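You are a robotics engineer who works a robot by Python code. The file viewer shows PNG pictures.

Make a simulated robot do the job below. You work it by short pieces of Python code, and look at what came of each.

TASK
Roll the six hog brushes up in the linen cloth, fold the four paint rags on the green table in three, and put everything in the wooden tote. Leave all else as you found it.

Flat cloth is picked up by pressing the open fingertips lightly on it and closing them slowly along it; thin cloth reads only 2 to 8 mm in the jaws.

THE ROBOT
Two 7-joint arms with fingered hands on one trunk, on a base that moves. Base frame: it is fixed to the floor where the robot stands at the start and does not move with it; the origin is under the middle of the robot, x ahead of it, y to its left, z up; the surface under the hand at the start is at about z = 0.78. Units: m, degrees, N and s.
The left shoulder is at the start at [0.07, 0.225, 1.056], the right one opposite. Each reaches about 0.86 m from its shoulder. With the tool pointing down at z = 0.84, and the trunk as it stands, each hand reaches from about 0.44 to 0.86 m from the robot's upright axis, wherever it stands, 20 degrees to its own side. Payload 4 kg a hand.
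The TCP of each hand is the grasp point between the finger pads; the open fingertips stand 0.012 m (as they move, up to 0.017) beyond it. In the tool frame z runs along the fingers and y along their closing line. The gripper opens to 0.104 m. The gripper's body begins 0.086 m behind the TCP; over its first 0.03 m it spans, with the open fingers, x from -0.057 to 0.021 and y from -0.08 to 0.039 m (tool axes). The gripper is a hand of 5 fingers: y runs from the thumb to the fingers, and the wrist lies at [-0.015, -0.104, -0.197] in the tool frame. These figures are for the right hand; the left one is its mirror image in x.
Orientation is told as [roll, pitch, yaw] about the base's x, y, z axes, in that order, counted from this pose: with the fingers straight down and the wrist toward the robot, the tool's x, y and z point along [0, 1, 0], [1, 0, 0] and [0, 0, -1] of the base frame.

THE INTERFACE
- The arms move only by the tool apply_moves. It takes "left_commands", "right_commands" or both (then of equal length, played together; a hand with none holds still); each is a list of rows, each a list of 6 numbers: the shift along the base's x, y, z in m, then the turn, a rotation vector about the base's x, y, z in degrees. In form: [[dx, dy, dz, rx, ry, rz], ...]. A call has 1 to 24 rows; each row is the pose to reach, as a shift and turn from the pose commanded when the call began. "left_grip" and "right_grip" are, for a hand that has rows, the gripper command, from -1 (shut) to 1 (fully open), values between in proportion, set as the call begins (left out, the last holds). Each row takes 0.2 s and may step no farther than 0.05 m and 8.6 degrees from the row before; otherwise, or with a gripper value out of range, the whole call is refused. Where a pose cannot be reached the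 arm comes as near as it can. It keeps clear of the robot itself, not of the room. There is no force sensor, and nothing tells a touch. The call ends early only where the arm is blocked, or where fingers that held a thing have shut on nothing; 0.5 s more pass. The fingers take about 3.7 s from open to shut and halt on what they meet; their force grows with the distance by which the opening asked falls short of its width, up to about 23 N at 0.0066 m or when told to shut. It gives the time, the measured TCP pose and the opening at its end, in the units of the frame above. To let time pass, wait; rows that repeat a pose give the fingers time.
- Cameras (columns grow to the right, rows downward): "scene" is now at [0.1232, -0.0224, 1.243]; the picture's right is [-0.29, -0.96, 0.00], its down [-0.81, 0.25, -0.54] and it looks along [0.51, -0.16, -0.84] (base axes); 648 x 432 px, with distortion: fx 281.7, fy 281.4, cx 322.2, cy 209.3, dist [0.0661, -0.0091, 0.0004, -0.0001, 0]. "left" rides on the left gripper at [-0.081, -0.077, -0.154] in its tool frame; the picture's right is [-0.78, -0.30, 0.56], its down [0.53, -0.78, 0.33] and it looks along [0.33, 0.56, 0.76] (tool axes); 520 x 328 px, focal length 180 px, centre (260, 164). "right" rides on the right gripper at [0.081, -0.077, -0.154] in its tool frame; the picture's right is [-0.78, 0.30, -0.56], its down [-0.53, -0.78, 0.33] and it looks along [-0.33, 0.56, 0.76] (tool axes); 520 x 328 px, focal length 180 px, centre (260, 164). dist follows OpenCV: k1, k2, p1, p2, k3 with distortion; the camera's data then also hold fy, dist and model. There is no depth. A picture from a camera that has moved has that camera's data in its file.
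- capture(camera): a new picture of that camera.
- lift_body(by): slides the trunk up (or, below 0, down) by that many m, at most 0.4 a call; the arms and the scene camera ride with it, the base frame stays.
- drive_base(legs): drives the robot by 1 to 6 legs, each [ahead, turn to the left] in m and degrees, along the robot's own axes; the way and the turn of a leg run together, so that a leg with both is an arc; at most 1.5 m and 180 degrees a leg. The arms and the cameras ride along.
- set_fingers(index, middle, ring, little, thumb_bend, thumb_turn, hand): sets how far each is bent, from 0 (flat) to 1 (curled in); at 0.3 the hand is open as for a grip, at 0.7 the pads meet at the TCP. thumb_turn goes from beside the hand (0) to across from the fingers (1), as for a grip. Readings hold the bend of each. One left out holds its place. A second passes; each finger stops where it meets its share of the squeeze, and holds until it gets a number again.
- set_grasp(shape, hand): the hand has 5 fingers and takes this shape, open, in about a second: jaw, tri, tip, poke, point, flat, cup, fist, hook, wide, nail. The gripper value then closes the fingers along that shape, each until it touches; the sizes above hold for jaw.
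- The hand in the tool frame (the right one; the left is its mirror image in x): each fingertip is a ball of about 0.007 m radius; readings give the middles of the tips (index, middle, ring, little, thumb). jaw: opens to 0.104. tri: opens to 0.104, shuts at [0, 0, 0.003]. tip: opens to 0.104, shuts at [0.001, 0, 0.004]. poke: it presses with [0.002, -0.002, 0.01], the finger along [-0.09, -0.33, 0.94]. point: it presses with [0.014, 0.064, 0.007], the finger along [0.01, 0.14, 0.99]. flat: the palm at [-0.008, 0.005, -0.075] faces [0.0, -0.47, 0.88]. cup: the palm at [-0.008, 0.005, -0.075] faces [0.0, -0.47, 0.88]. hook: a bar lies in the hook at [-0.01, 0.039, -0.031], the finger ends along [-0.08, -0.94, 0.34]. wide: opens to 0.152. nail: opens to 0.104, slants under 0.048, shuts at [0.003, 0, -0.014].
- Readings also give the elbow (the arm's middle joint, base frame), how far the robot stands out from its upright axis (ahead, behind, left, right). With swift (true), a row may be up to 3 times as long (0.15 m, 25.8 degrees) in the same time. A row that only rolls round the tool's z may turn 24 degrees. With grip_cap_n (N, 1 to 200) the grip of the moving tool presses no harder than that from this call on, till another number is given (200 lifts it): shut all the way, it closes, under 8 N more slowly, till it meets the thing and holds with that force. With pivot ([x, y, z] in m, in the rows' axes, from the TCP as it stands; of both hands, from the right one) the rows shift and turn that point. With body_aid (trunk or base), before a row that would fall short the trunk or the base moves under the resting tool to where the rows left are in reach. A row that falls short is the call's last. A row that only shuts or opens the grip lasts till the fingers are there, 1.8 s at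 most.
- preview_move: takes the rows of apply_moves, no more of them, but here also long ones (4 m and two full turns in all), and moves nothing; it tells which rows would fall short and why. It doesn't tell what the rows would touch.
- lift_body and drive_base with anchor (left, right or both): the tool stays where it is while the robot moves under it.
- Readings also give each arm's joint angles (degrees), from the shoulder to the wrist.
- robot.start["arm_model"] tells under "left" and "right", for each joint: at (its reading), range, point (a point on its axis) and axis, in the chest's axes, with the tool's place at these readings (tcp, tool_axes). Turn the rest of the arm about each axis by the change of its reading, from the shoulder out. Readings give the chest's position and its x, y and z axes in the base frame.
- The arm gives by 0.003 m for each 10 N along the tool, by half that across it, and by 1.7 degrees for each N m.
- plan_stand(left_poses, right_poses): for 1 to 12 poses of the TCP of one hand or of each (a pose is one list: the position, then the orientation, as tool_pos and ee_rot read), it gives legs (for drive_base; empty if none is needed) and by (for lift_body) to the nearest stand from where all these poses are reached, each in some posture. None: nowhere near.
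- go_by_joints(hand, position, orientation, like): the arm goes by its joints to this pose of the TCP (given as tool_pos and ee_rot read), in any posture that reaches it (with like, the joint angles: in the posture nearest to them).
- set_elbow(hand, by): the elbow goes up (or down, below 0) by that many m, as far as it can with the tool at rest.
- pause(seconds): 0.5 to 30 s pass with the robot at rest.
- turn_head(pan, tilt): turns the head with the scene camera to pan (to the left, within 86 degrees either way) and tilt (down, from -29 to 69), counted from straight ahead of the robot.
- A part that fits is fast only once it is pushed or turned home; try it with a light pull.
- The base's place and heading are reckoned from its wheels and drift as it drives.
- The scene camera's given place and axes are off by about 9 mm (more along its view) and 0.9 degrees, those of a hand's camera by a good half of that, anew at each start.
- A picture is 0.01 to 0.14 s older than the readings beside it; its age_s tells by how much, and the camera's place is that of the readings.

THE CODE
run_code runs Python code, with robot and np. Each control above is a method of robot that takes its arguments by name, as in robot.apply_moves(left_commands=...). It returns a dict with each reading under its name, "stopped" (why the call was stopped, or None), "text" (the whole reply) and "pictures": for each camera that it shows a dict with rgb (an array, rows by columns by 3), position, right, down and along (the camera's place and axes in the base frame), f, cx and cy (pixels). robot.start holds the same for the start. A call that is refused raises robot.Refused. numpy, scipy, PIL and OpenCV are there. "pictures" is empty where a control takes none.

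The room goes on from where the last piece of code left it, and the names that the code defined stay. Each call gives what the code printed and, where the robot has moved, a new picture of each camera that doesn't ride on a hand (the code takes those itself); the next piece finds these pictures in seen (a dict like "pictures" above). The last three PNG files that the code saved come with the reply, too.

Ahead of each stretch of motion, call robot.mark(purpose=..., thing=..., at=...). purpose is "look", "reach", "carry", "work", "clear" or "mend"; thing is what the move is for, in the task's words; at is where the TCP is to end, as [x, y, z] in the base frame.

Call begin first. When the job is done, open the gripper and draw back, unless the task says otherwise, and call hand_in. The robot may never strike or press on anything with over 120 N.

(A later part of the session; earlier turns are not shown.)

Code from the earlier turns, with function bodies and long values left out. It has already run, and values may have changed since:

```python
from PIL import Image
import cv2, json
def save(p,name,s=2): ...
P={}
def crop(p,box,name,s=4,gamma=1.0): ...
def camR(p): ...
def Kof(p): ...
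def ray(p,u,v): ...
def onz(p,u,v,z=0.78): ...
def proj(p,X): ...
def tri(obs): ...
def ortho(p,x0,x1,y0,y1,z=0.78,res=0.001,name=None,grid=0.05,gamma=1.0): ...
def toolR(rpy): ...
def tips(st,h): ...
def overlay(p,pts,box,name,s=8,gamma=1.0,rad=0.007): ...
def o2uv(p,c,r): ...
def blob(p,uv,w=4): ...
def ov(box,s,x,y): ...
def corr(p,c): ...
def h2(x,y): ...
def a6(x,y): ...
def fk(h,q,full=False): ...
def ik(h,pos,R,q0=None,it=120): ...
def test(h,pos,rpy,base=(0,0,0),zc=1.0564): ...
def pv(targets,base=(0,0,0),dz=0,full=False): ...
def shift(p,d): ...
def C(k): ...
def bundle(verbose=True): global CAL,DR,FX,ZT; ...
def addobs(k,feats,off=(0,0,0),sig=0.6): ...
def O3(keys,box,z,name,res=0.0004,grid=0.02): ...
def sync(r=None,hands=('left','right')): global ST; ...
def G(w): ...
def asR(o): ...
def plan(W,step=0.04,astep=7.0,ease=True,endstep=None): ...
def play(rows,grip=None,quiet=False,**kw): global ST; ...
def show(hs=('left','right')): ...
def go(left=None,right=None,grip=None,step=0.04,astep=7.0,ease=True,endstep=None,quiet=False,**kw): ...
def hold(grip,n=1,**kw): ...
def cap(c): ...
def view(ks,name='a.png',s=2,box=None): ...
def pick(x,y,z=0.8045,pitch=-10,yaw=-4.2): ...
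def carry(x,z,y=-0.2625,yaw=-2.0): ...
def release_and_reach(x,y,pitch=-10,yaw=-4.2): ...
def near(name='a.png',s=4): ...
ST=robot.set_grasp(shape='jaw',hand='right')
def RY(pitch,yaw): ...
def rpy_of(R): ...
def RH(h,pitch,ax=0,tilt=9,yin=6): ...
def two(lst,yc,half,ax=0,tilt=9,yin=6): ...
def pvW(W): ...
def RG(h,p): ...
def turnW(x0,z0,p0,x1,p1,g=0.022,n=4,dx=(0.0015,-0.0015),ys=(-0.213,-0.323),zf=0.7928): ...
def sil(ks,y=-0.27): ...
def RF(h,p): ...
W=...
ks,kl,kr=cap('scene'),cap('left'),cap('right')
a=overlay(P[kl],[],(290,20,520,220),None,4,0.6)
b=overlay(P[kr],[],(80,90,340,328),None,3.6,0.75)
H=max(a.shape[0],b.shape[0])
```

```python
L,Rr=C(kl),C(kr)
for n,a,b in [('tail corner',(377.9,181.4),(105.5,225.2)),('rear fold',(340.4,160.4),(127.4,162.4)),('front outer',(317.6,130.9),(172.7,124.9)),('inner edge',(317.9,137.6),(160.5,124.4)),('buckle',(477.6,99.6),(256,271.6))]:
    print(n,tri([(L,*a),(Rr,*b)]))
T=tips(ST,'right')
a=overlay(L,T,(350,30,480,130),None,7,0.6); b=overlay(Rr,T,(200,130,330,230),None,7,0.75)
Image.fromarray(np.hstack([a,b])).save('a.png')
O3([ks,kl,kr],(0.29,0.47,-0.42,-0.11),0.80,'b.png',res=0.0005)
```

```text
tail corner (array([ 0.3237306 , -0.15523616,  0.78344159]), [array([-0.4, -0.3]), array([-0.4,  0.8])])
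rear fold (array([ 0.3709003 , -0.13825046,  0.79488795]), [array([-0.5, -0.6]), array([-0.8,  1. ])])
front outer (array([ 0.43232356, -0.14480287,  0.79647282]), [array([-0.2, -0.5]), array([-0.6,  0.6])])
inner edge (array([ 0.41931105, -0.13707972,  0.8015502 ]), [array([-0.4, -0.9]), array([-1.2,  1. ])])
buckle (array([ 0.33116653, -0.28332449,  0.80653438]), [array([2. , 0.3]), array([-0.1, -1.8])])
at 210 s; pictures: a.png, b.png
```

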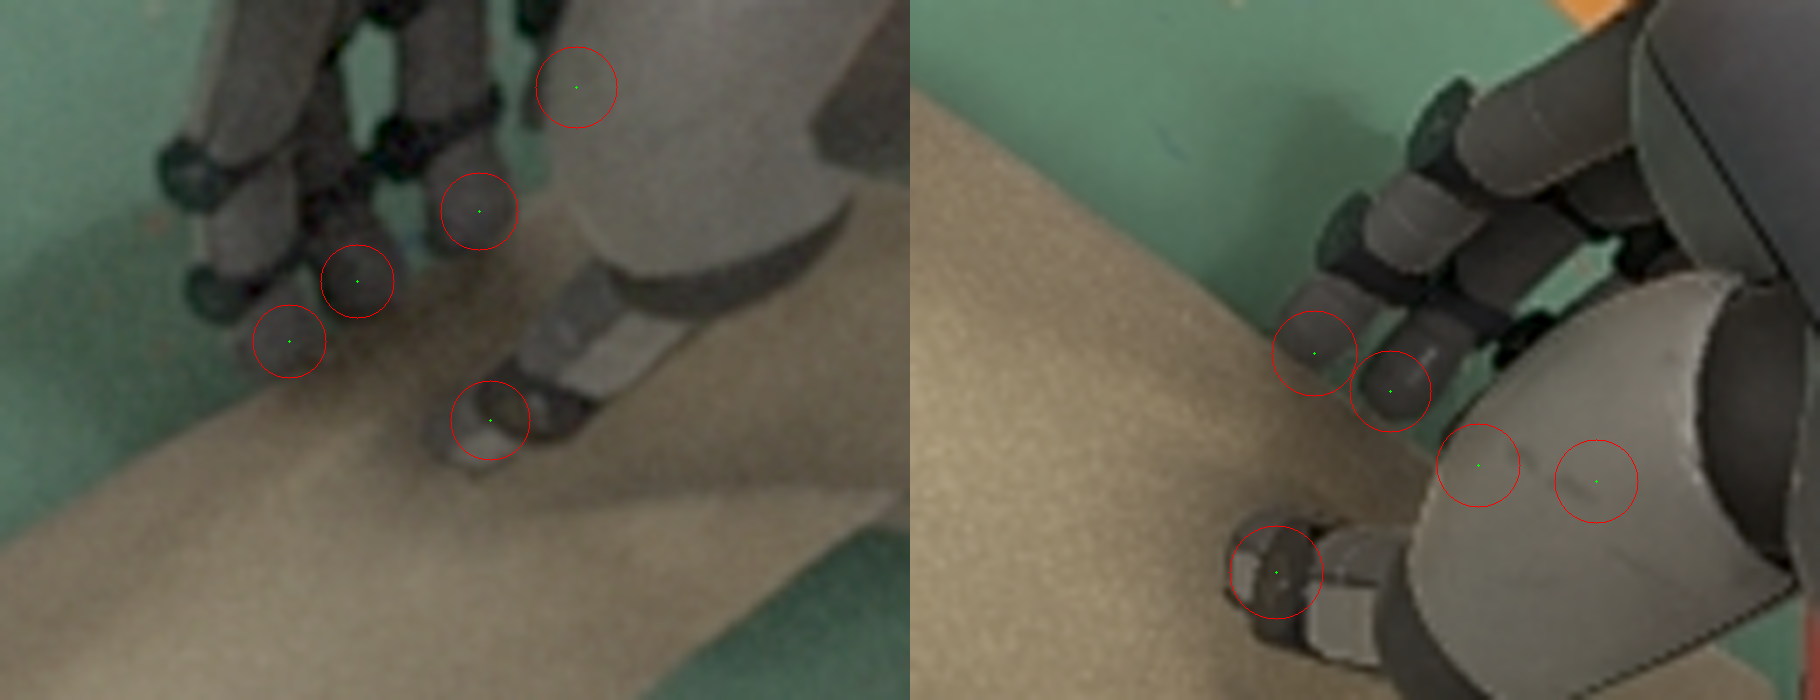

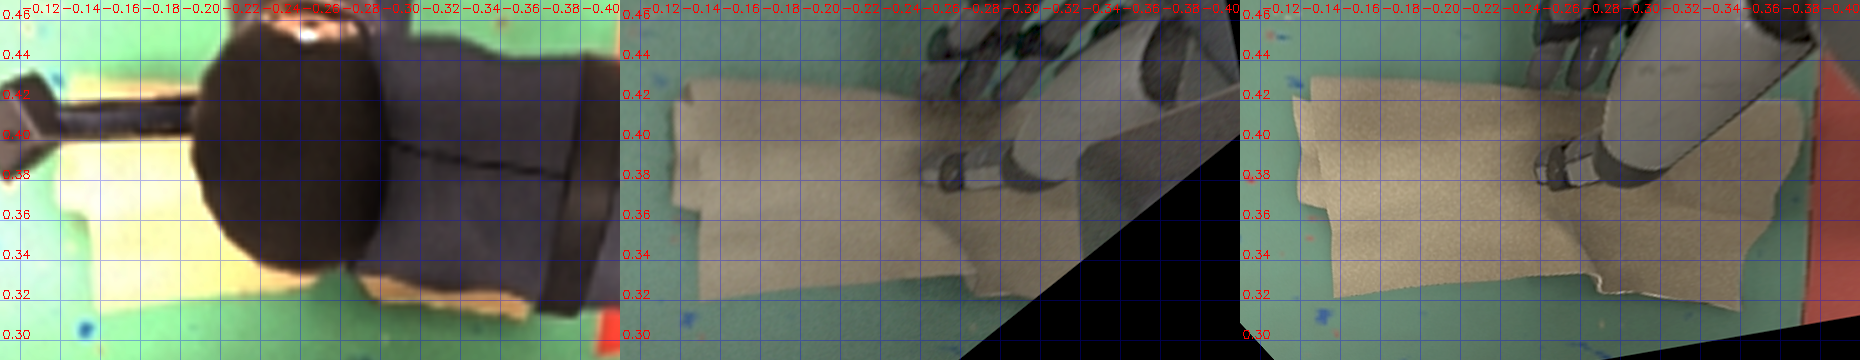

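```python
go(right=[([0.40,-0.258,0.845],toolR([0,-18,0]))],step=0.007,astep=3)
def look2(name='a.png'):
    global ks,kl,kr
    ks,kl,kr=cap('scene'),cap('left'),cap('right')
    a=overlay(P[kl],[],(290,20,520,220),None,4,0.6); b=overlay(P[kr],[],(80,90,340,328),None,3.6,0.75)
    H=max(a.shape[0],b.shape[0]); Image.fromarray(np.hstack([np.pad(i,((0,H-i.shape[0]),(0,0),(0,0))) for i in (a,b)])).save(name)
look2()
view([ks],'s.png',6,(220,150,400,270))
print(tips(ST,'right').round(4), ST['right_bend'])
```

```text
t211.1 right [0.3998, -0.2577, 0.8453] [0.0, -17.9, 0.1] w 0.0282 err mm [-0.2, 0.3, 0.3] elb [0.211, -0.582, 1.001]
[[ 0.4209 -0.2518  0.8479]
 [ 0.4216 -0.269   0.8478]
 [ 0.4208 -0.2856  0.8517]
 [ 0.4192 -0.3007  0.8643]
 [ 0.3797 -0.2572  0.8357]] [0.59, 0.6, 0.59, 0.59, 0.59, 1.0]
at 211 s; pictures: scene, a.png, s.png
```

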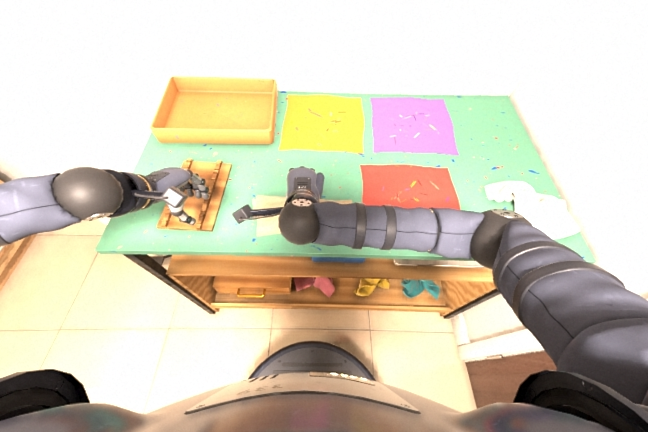

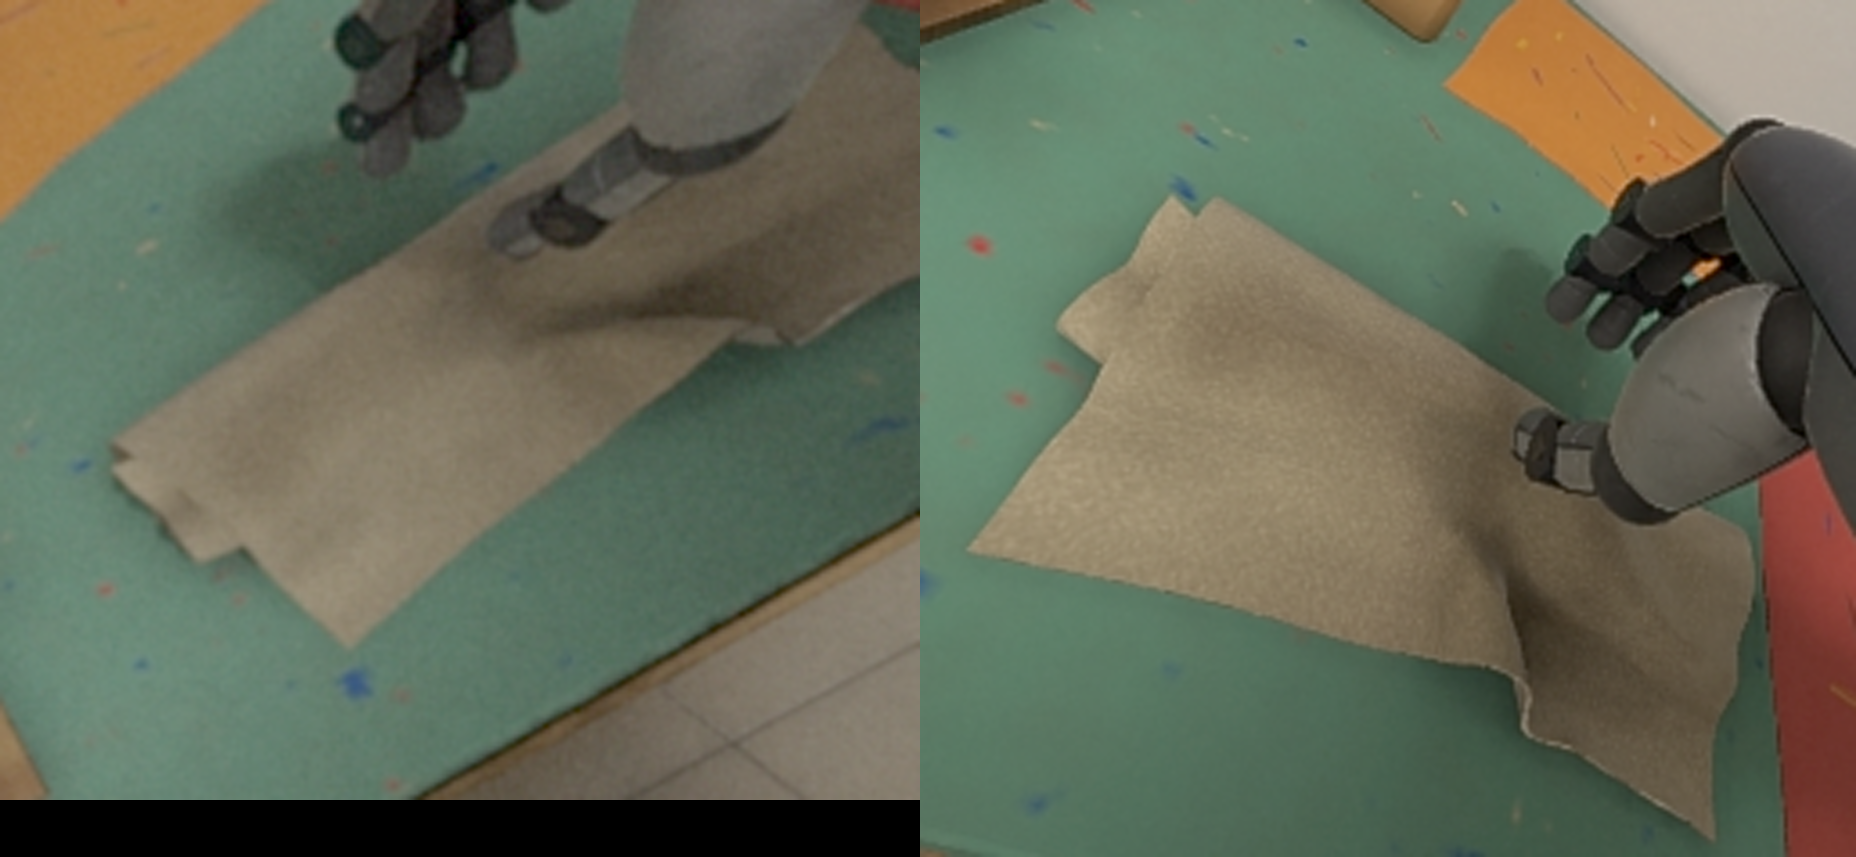

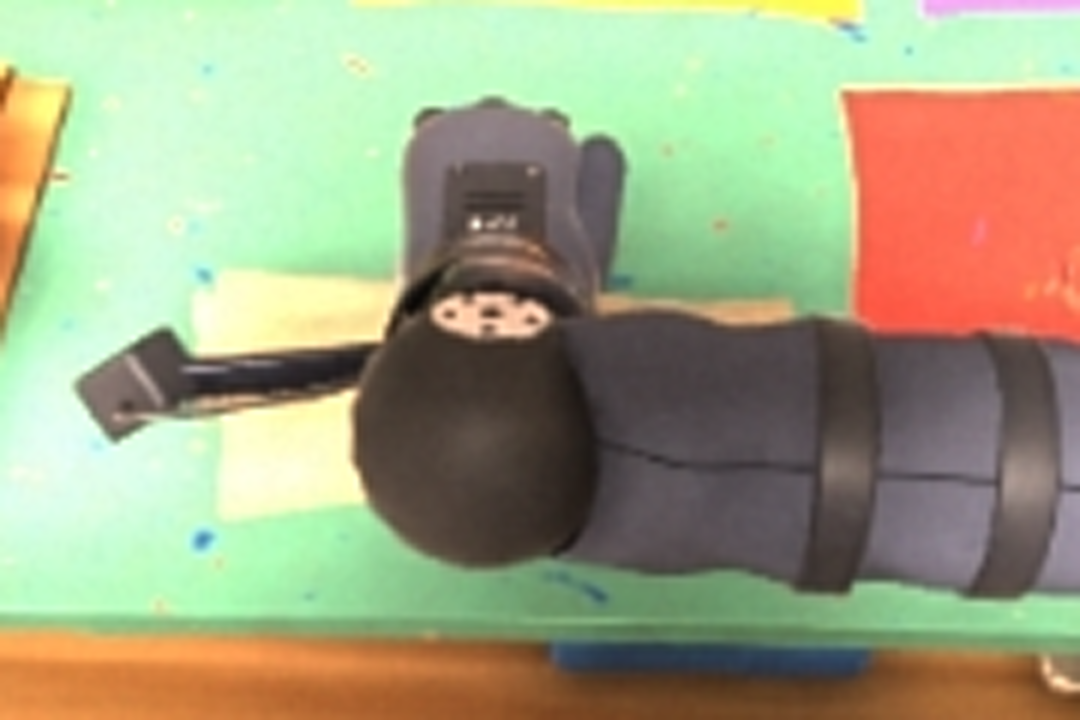

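```python
from scipy import ndimage as ndi
def linen_mask(k):
    im=cv2.GaussianBlur(P[k]['rgb'].astype(np.float32),(0,0),0.8)
    return (im[...,0]-im[...,1])/(im.sum(2)+1)   # >0 for linen, <0 for green
def curve(k,pts,n=60):
    # snap polyline to the green/other boundary
    f=linen_mask(k); pts=np.array(pts,float); d=np.r_[0,np.cumsum(np.linalg.norm(np.diff(pts,axis=0),axis=1))]
    s=np.linspace(0,d[-1],n); c=np.c_[np.interp(s,d,pts[:,0]),np.interp(s,d,pts[:,1])]
    t=np.gradient(c,axis=0); t/=np.linalg.norm(t,axis=1)[:,None]; nn=np.c_[-t[:,1],t[:,0]]; out=[]
    for p,m in zip(c,nn):
        o=np.linspace(-4,4,33); v=ndi.map_coordinates(f,[p[1]+o*m[1],p[0]+o*m[0]],order=1); g=np.abs(np.gradient(v)); g=np.maximum(g-0.5*g.max(),0)
        out.append(p+m*(o@g/g.sum()))
    return np.array(out)
L,Rr,S=C(kl),C(kr),C(ks)
def l2(u,v): return (290+u/4-0.375,20+v/4-0.375)
def r2(u,v): return (80+(u-920)/3.6-0.36,90+v/3.6-0.36)
for n,a,b in [('tail corner',(353,647),(968,549)),('rear fold',(200,562),(1057,325)),('front outer',(112,443),(1216,198)),('inner edge',(113,471),(1173,196)),('buckle top',(740,320),(1515,675)),('buckle low',(795,345),(1528,735))]:
    print(n,tri([(L,*l2(*a)),(Rr,*r2(*b))]))
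O3([ks,kl,kr],(0.29,0.47,-0.42,-0.11),0.79,'b.png',res=0.0005)
a=overlay(Rr,[],(80,130,340,328),None,6,0.75); Image.fromarray(a).save('a.png')
```

```text
tail corner (array([ 0.32307427, -0.15492233,  0.7851836 ]), [array([-0.2, -0.3]), array([-0.5,  0.5])])
rear fold (array([ 0.37162593, -0.1380539 ,  0.79376532]), [array([-0.1, -0.3]), array([-0.5,  0.3])])
front outer (array([ 0.43175381, -0.14512889,  0.79771279]), [array([-0.1, -0.4]), array([-0.5,  0.3])])
inner edge (array([ 0.41803981, -0.13705705,  0.80310586]), [array([-0.2, -0.8]), array([-1.1,  0.6])])
buckle top (array([ 0.33323131, -0.28116496,  0.80610401]), [array([0.5, 0.9]), array([ 0.7, -1.1])])
buckle low (array([ 0.32926453, -0.30796189,  0.77472011]), [array([-0.1, -0.2]), array([-0.2,  0.3])])
at 211 s; pictures: b.png, a.png
```

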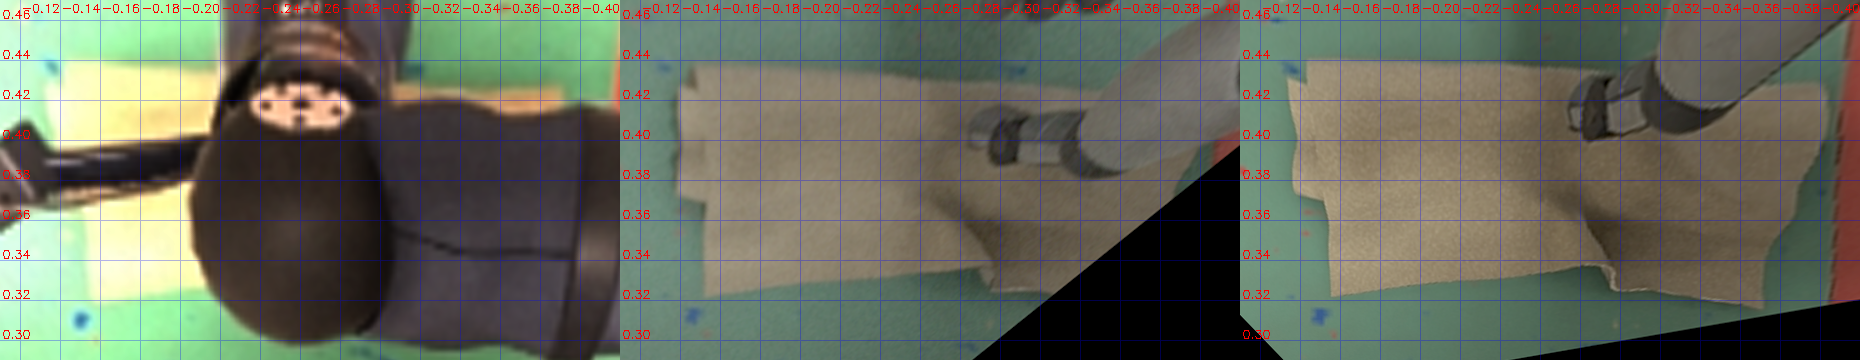

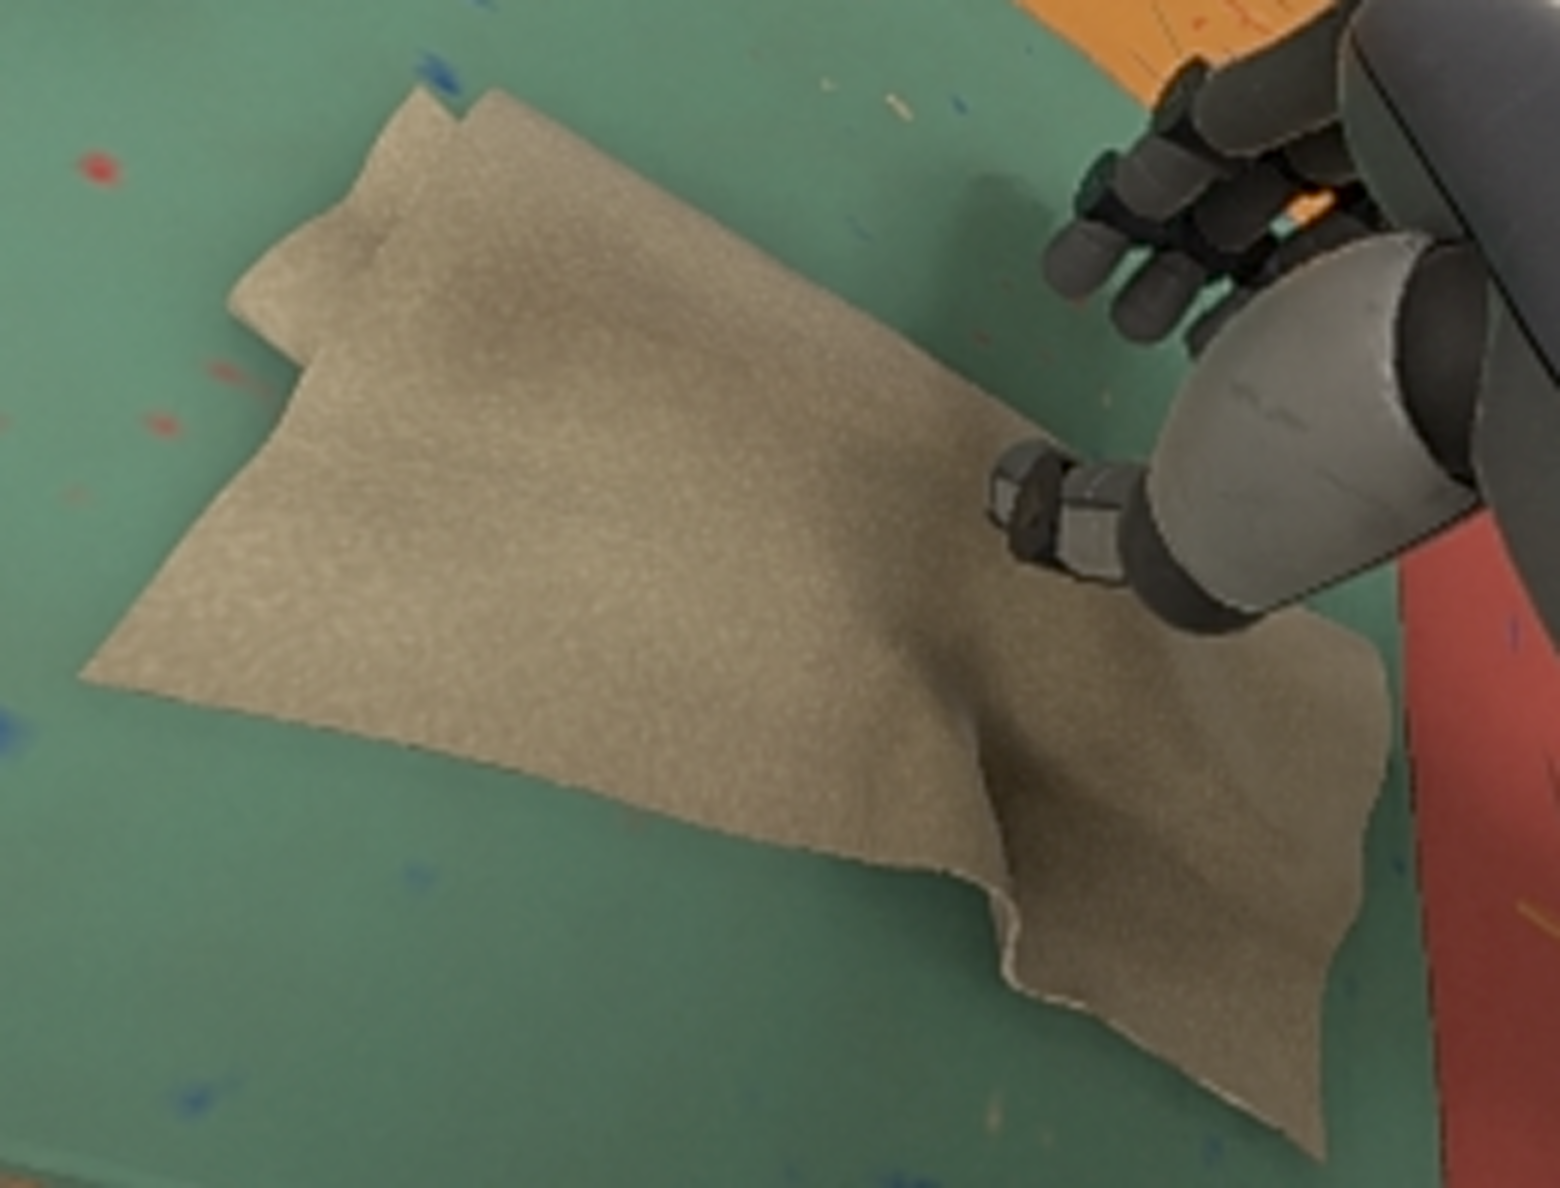

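```python
robot.mark(purpose='mend',thing='linen cloth rolled round the hog brushes',at=[0.396,-0.258,0.7918])
go(right=[([0.398,-0.258,0.836],toolR([0,-8,0])),([0.396,-0.258,0.826],toolR([0,0,0]))],grip={'right':G(0.078)},step=0.004,astep=2.5,ease=False)
go(right=[([0.396,-0.258,0.7918],toolR([0,1,0]))],step=0.015,endstep=0.004)
look2(); print(tips(ST,'right').round(4), ST['right_bend'])
O3([ks,kl,kr],(0.29,0.47,-0.42,-0.11),0.785,'b.png',res=0.0005)
```

```text
t212.9 right [0.3963, -0.2577, 0.8261] [0.1, 0.0, 0.1] w 0.0779 err mm [0.3, 0.3, 0.1] elb [0.218, -0.575, 1.0079]
t214.2 right [0.3958, -0.2576, 0.7928] [0.0, 0.8, 0.1] w 0.0778 err mm [-0.2, 0.4, 1.0] elb [0.212, -0.572, 0.999]
[[ 0.4411 -0.2513  0.7883]
 [ 0.4421 -0.2686  0.7882]
 [ 0.4416 -0.285   0.7925]
 [ 0.4419 -0.301   0.8063]
 [ 0.3487 -0.2576  0.7901]] [0.4, 0.4, 0.4, 0.43, 0.41, 0.99]
at 214 s; pictures: scene, a.png, b.png
```

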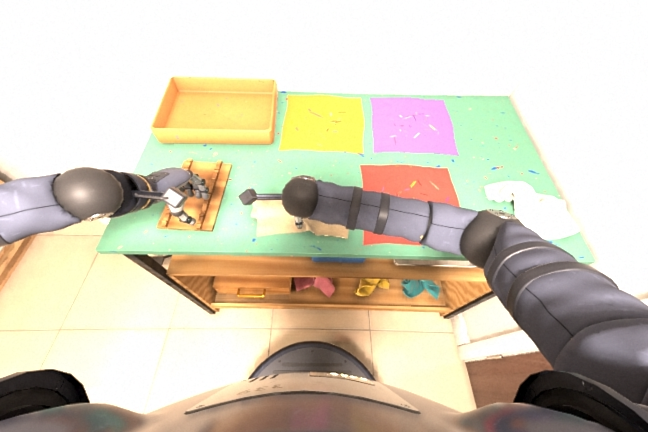

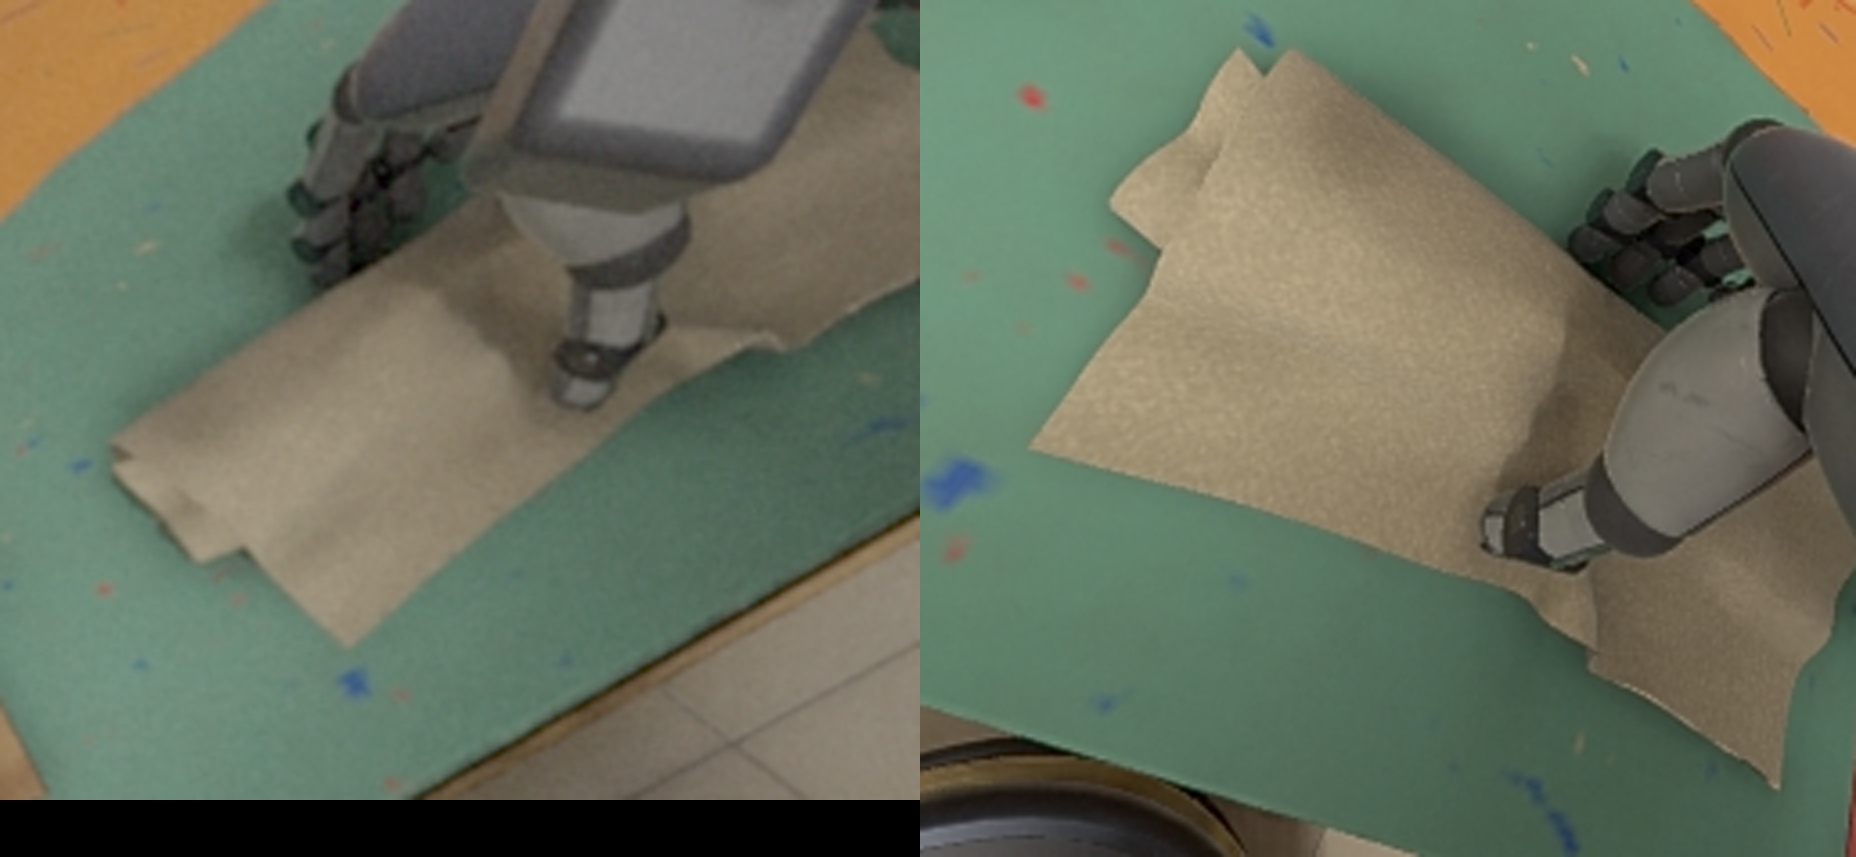

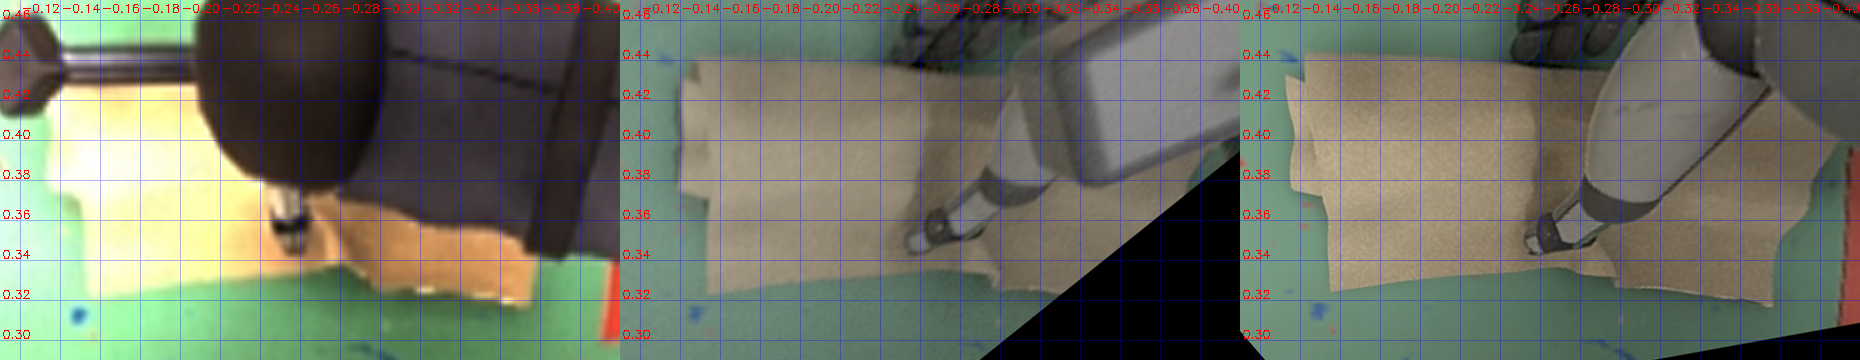

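```python
rows=np.zeros((13,6)); rows[:,0]=-0.008*np.minimum(1,np.arange(1,14)/8); rows[:,2]=0.0004
r=play({'right':rows},{'right':-1},grip_cap_n=10)
look2(); print(tips(ST,'right').round(4), ST['right_bend'])
O3([ks,kl,kr],(0.29,0.47,-0.42,-0.11),0.79,'b.png',res=0.0005)
```

```text
t216.9 right [0.3882, -0.2574, 0.7939] [0.1, 1.0, 0.1] w 0.0363 err mm [0.2, 0.6, 1.7] elb [0.21, -0.574, 0.997]
[[ 0.4137 -0.2512  0.7892]
 [ 0.4132 -0.2683  0.7897]
 [ 0.4105 -0.285   0.7934]
 [ 0.4081 -0.2989  0.8047]
 [ 0.359  -0.2563  0.7913]] [0.55, 0.56, 0.59, 0.62, 0.55, 1.0]
at 217 s; pictures: scene, a.png, b.png
```

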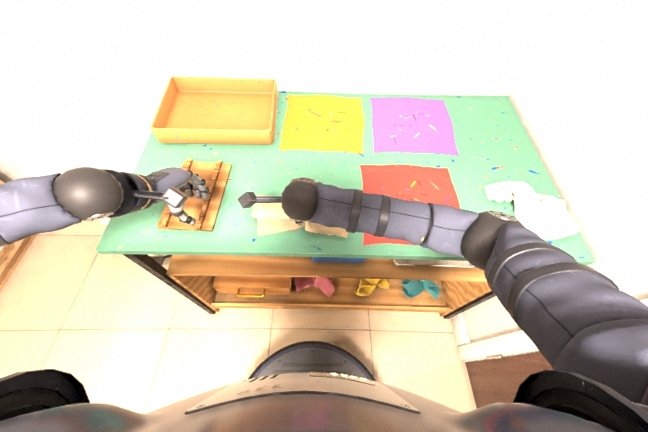

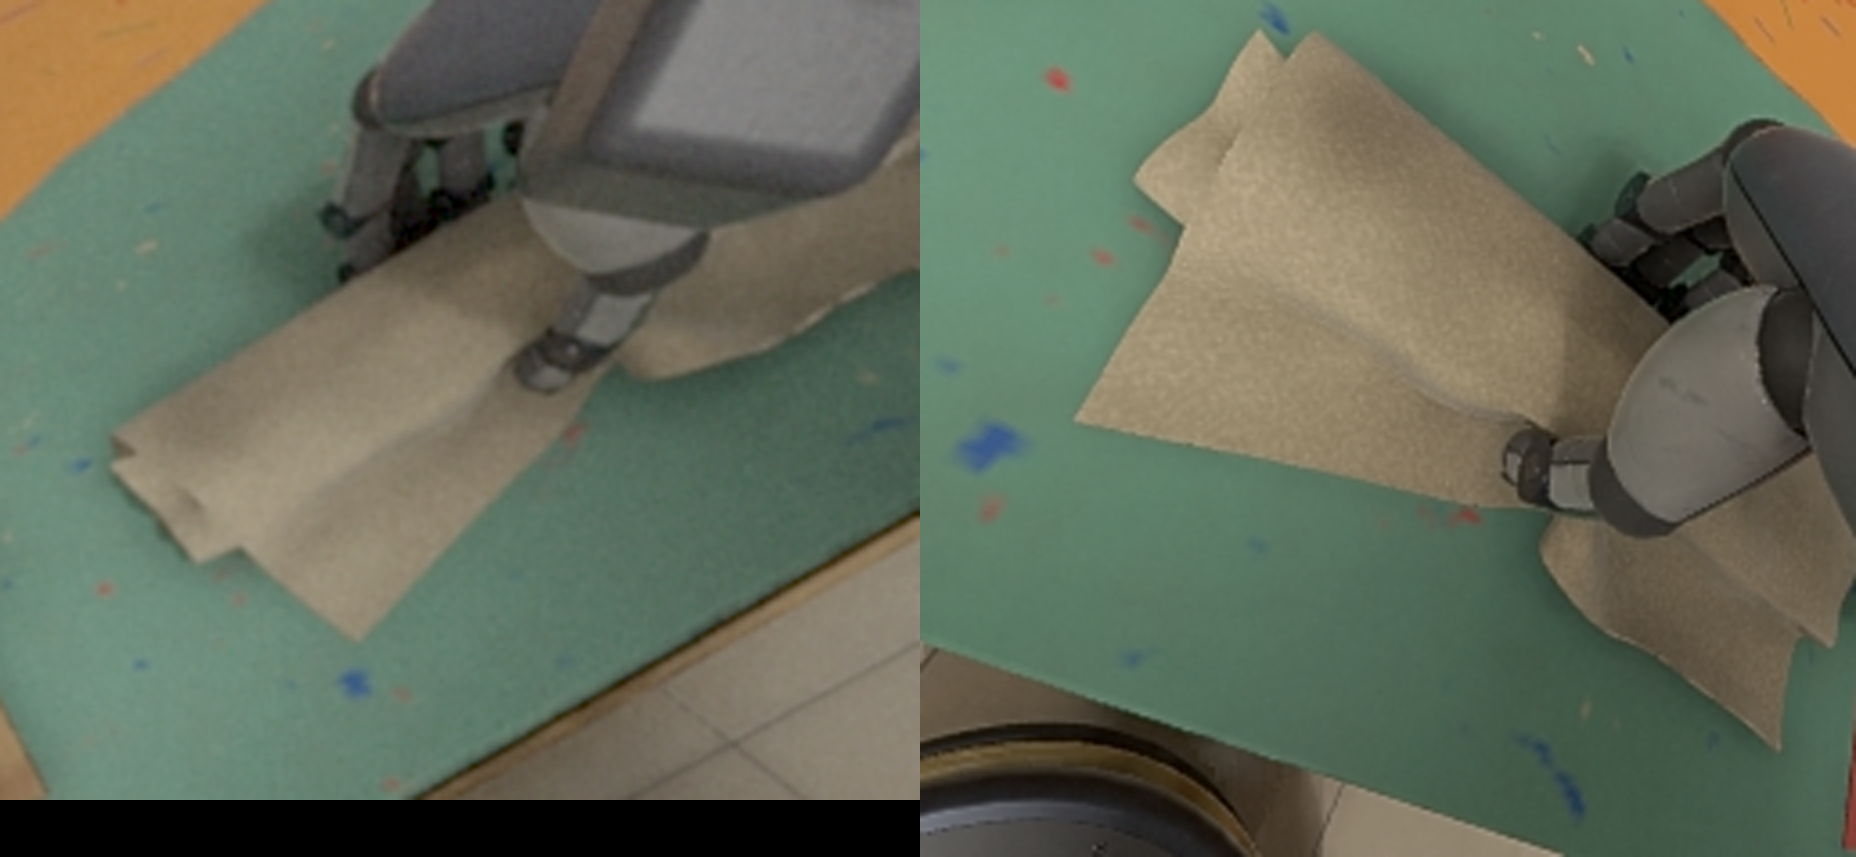

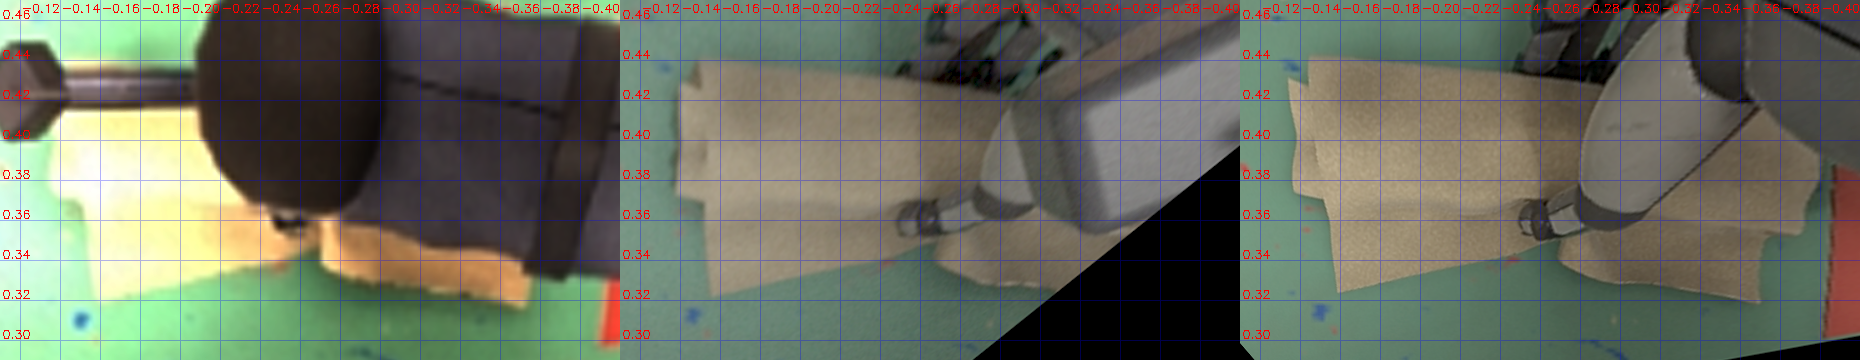

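```python
robot.mark(purpose='work',thing='linen cloth rolled round the hog brushes',at=[0.395,-0.258,0.825])
rows=np.zeros((5,6)); rows[:,2]=[0.001,0.002,0.0025,0.003,0.004]
r=play({'right':rows}); print(tips(ST,'right').round(4))
go(right=[([0.39,-0.258,0.806],toolR([0,-2,0])),([0.395,-0.258,0.825],toolR([0,-12,0]))],step=0.007,astep=3)
look2(); print(tips(ST,'right').round(4), ST['right_bend'])
view([ks],'s.png',6,(220,150,400,270))
```

```text
t218.5 right [0.3873, -0.2569, 0.7996] [0.2, 0.9, 0.1] w 0.0334 err mm [-0.7, 1.1, 3.4] elb [0.211, -0.574, 0.999]
[[ 0.41   -0.2507  0.7951]
 [ 0.4094 -0.267   0.7948]
 [ 0.4081 -0.2836  0.8003]
 [ 0.4062 -0.2986  0.8111]
 [ 0.364  -0.2566  0.7979]]
t220.4 right [0.3948, -0.2578, 0.825] [0.0, -12.0, 0.1] w 0.0163 err mm [-0.2, 0.2, 0.0] elb [0.21, -0.581, 0.999]
[[ 0.4043 -0.2523  0.8263]
 [ 0.4069 -0.2684  0.8248]
 [ 0.4111 -0.2852  0.8283]
 [ 0.4043 -0.3015  0.8397]
 [ 0.3888 -0.2569  0.8256]] [0.7, 0.67, 0.63, 0.68, 0.65, 1.0]
at 221 s; pictures: scene, a.png, s.png
```

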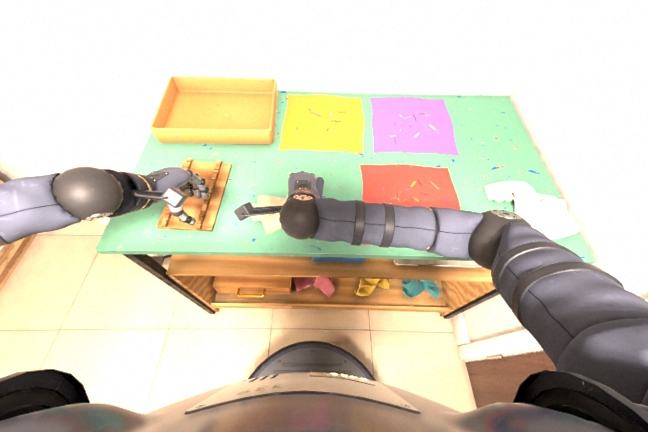

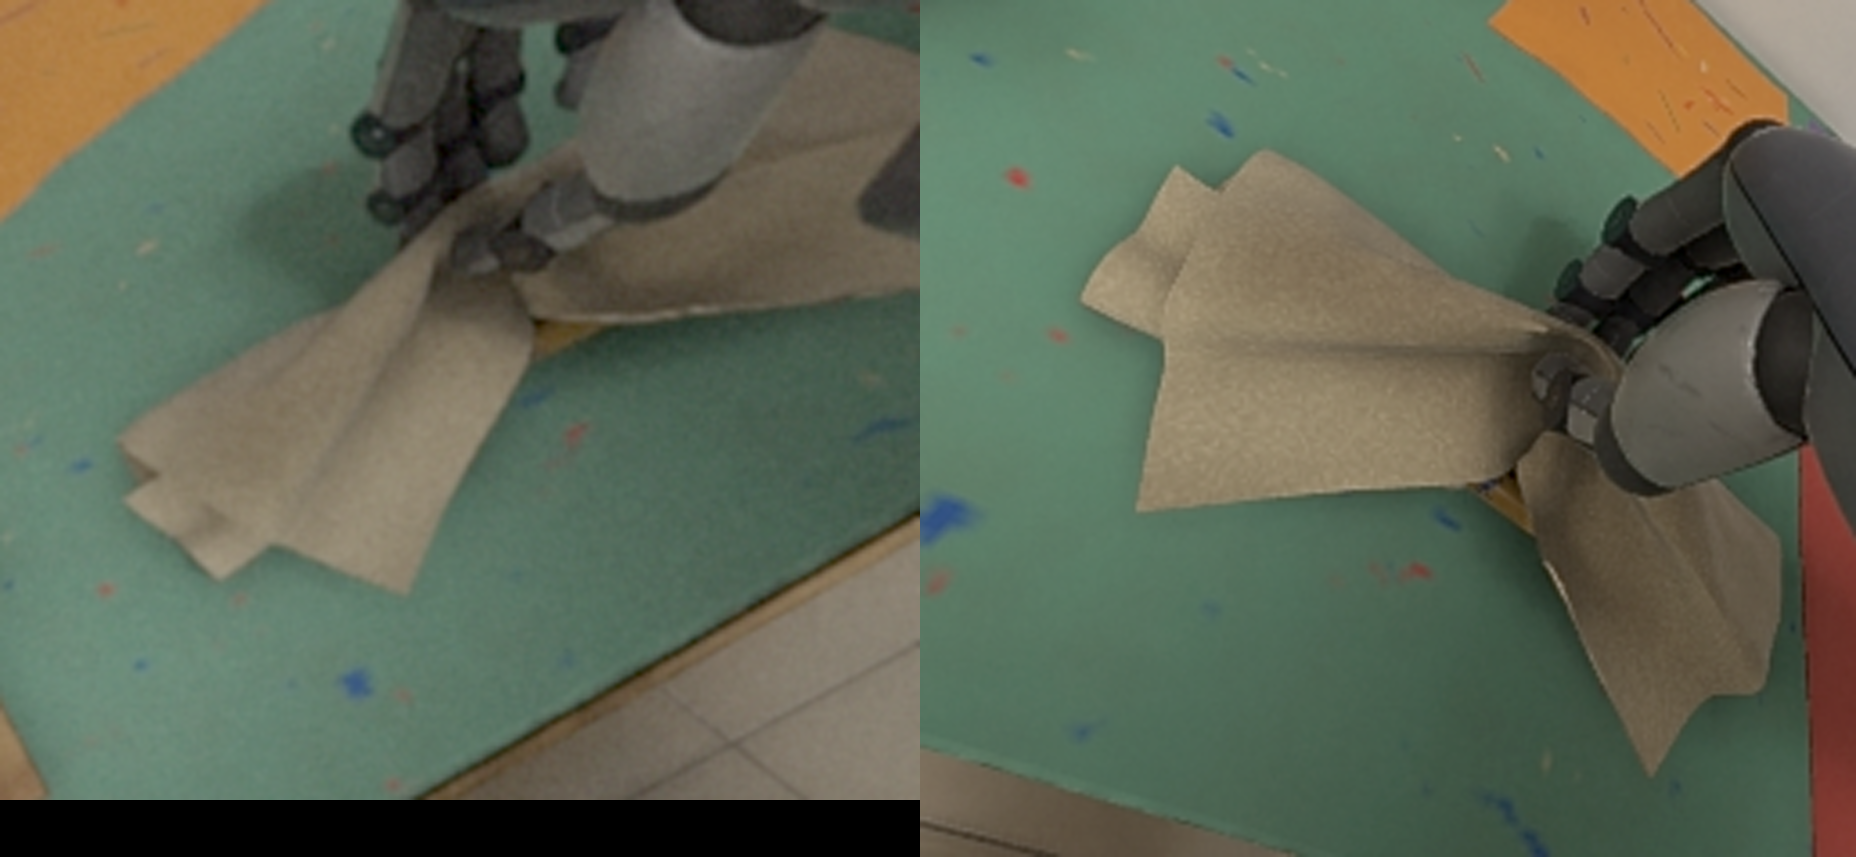

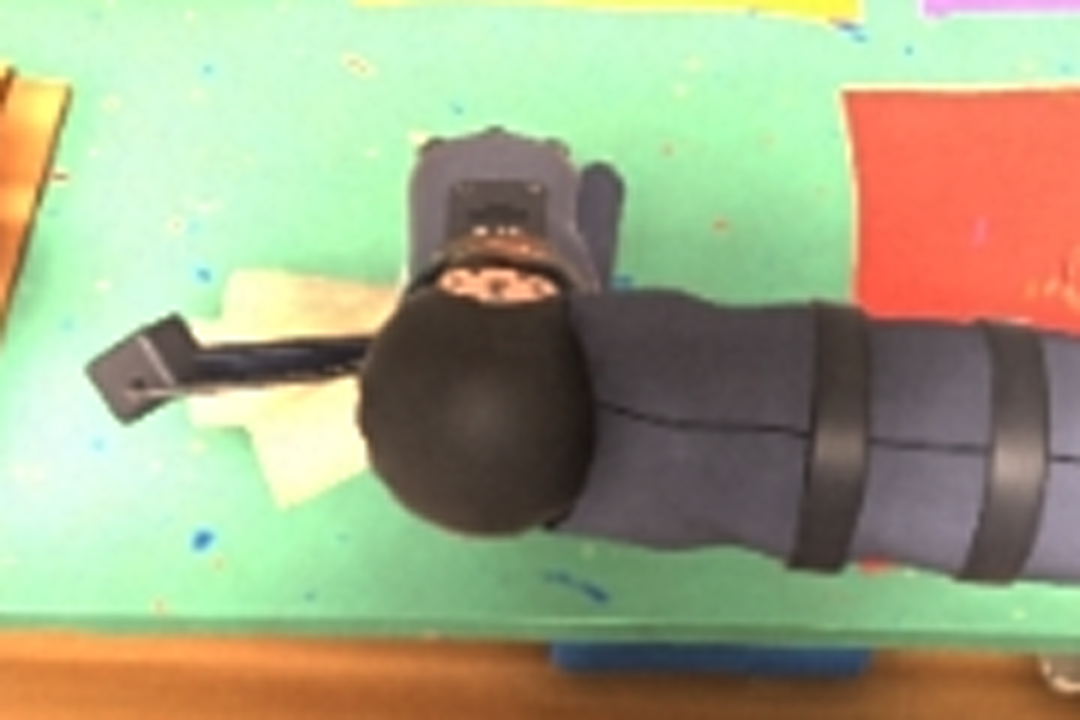

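```python
a=overlay(P[kl],[],(400,70,470,130),None,13,0.5); b=overlay(P[kr],[],(210,195,280,255),None,13,0.55)
Image.fromarray(np.hstack([a,b])).save('a.png')
O3([ks,kl,kr],(0.31,0.45,-0.38,-0.14),0.786,'b.png',res=0.0004)
```

```text
at 221 s; pictures: a.png, b.png
```

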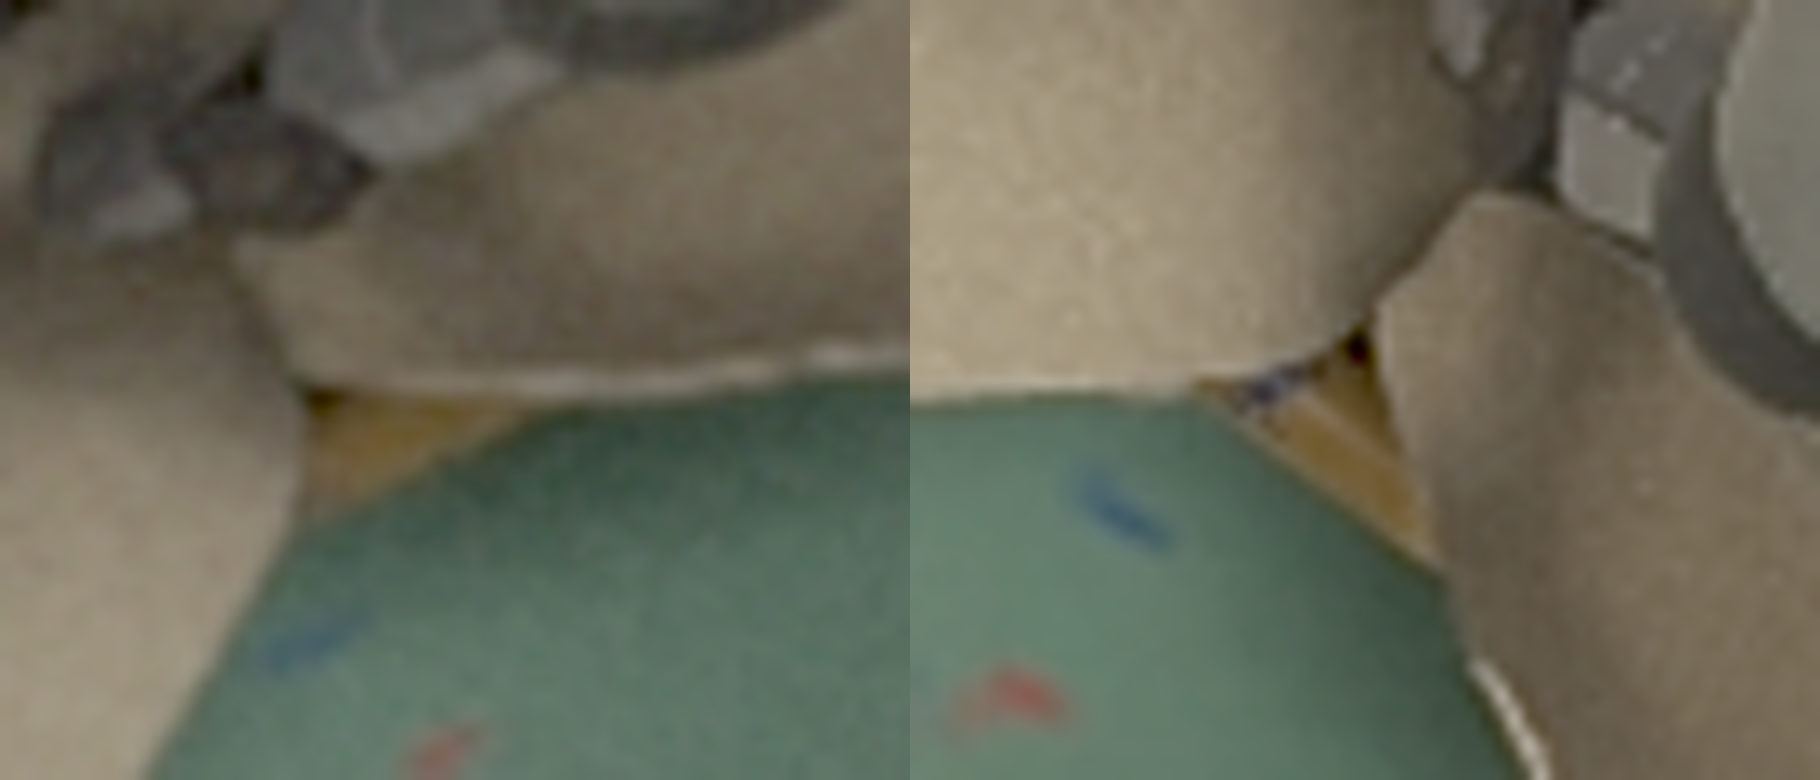

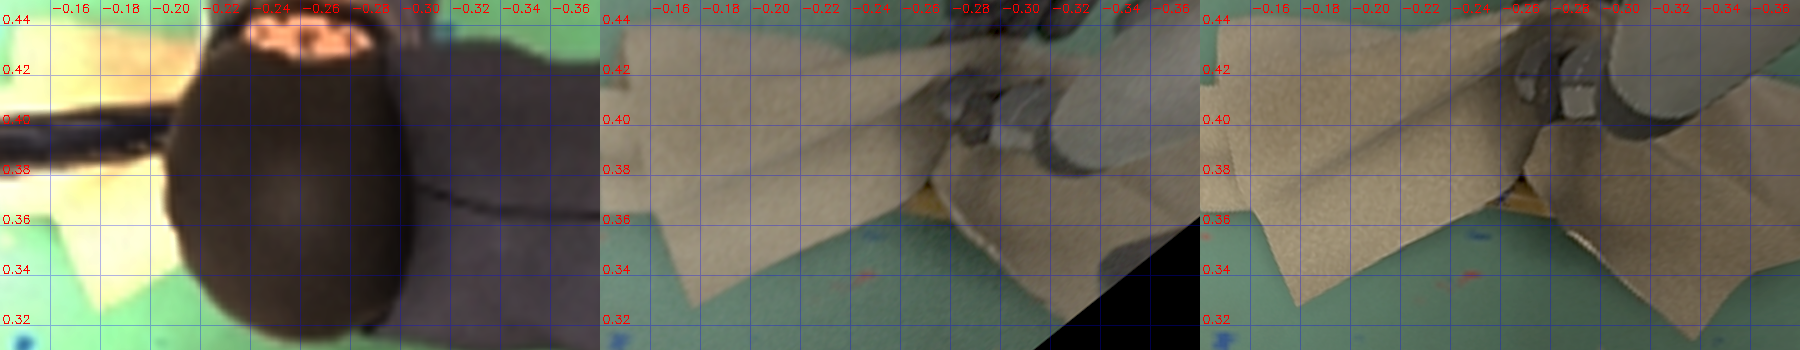

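```python
go(right=[([0.40,-0.258,0.837],toolR([0,-30,0]))],step=0.006,astep=4)
look2(); print(tips(ST,'right').round(4), ST['right_bend'])
a=overlay(P[kl],[],(385,55,485,140),None,9,0.5); b=overlay(P[kr],[],(190,180,290,265),None,9,0.55)
Image.fromarray(np.hstack([a,b])).save('b.png')
```

```text
t222.6 right [0.3998, -0.2574, 0.8377] [0.1, -30.2, 0.1] w 0.0053 err mm [-0.2, 0.6, 0.7] elb [0.201, -0.582, 0.989]
[[ 0.4098 -0.2514  0.8384]
 [ 0.4071 -0.2679  0.839 ]
 [ 0.4106 -0.2852  0.8439]
 [ 0.399  -0.3006  0.8505]
 [ 0.3964 -0.256   0.8344]] [0.69, 0.7, 0.67, 0.71, 0.68, 1.0]
at 223 s; pictures: scene, a.png, b.png
```

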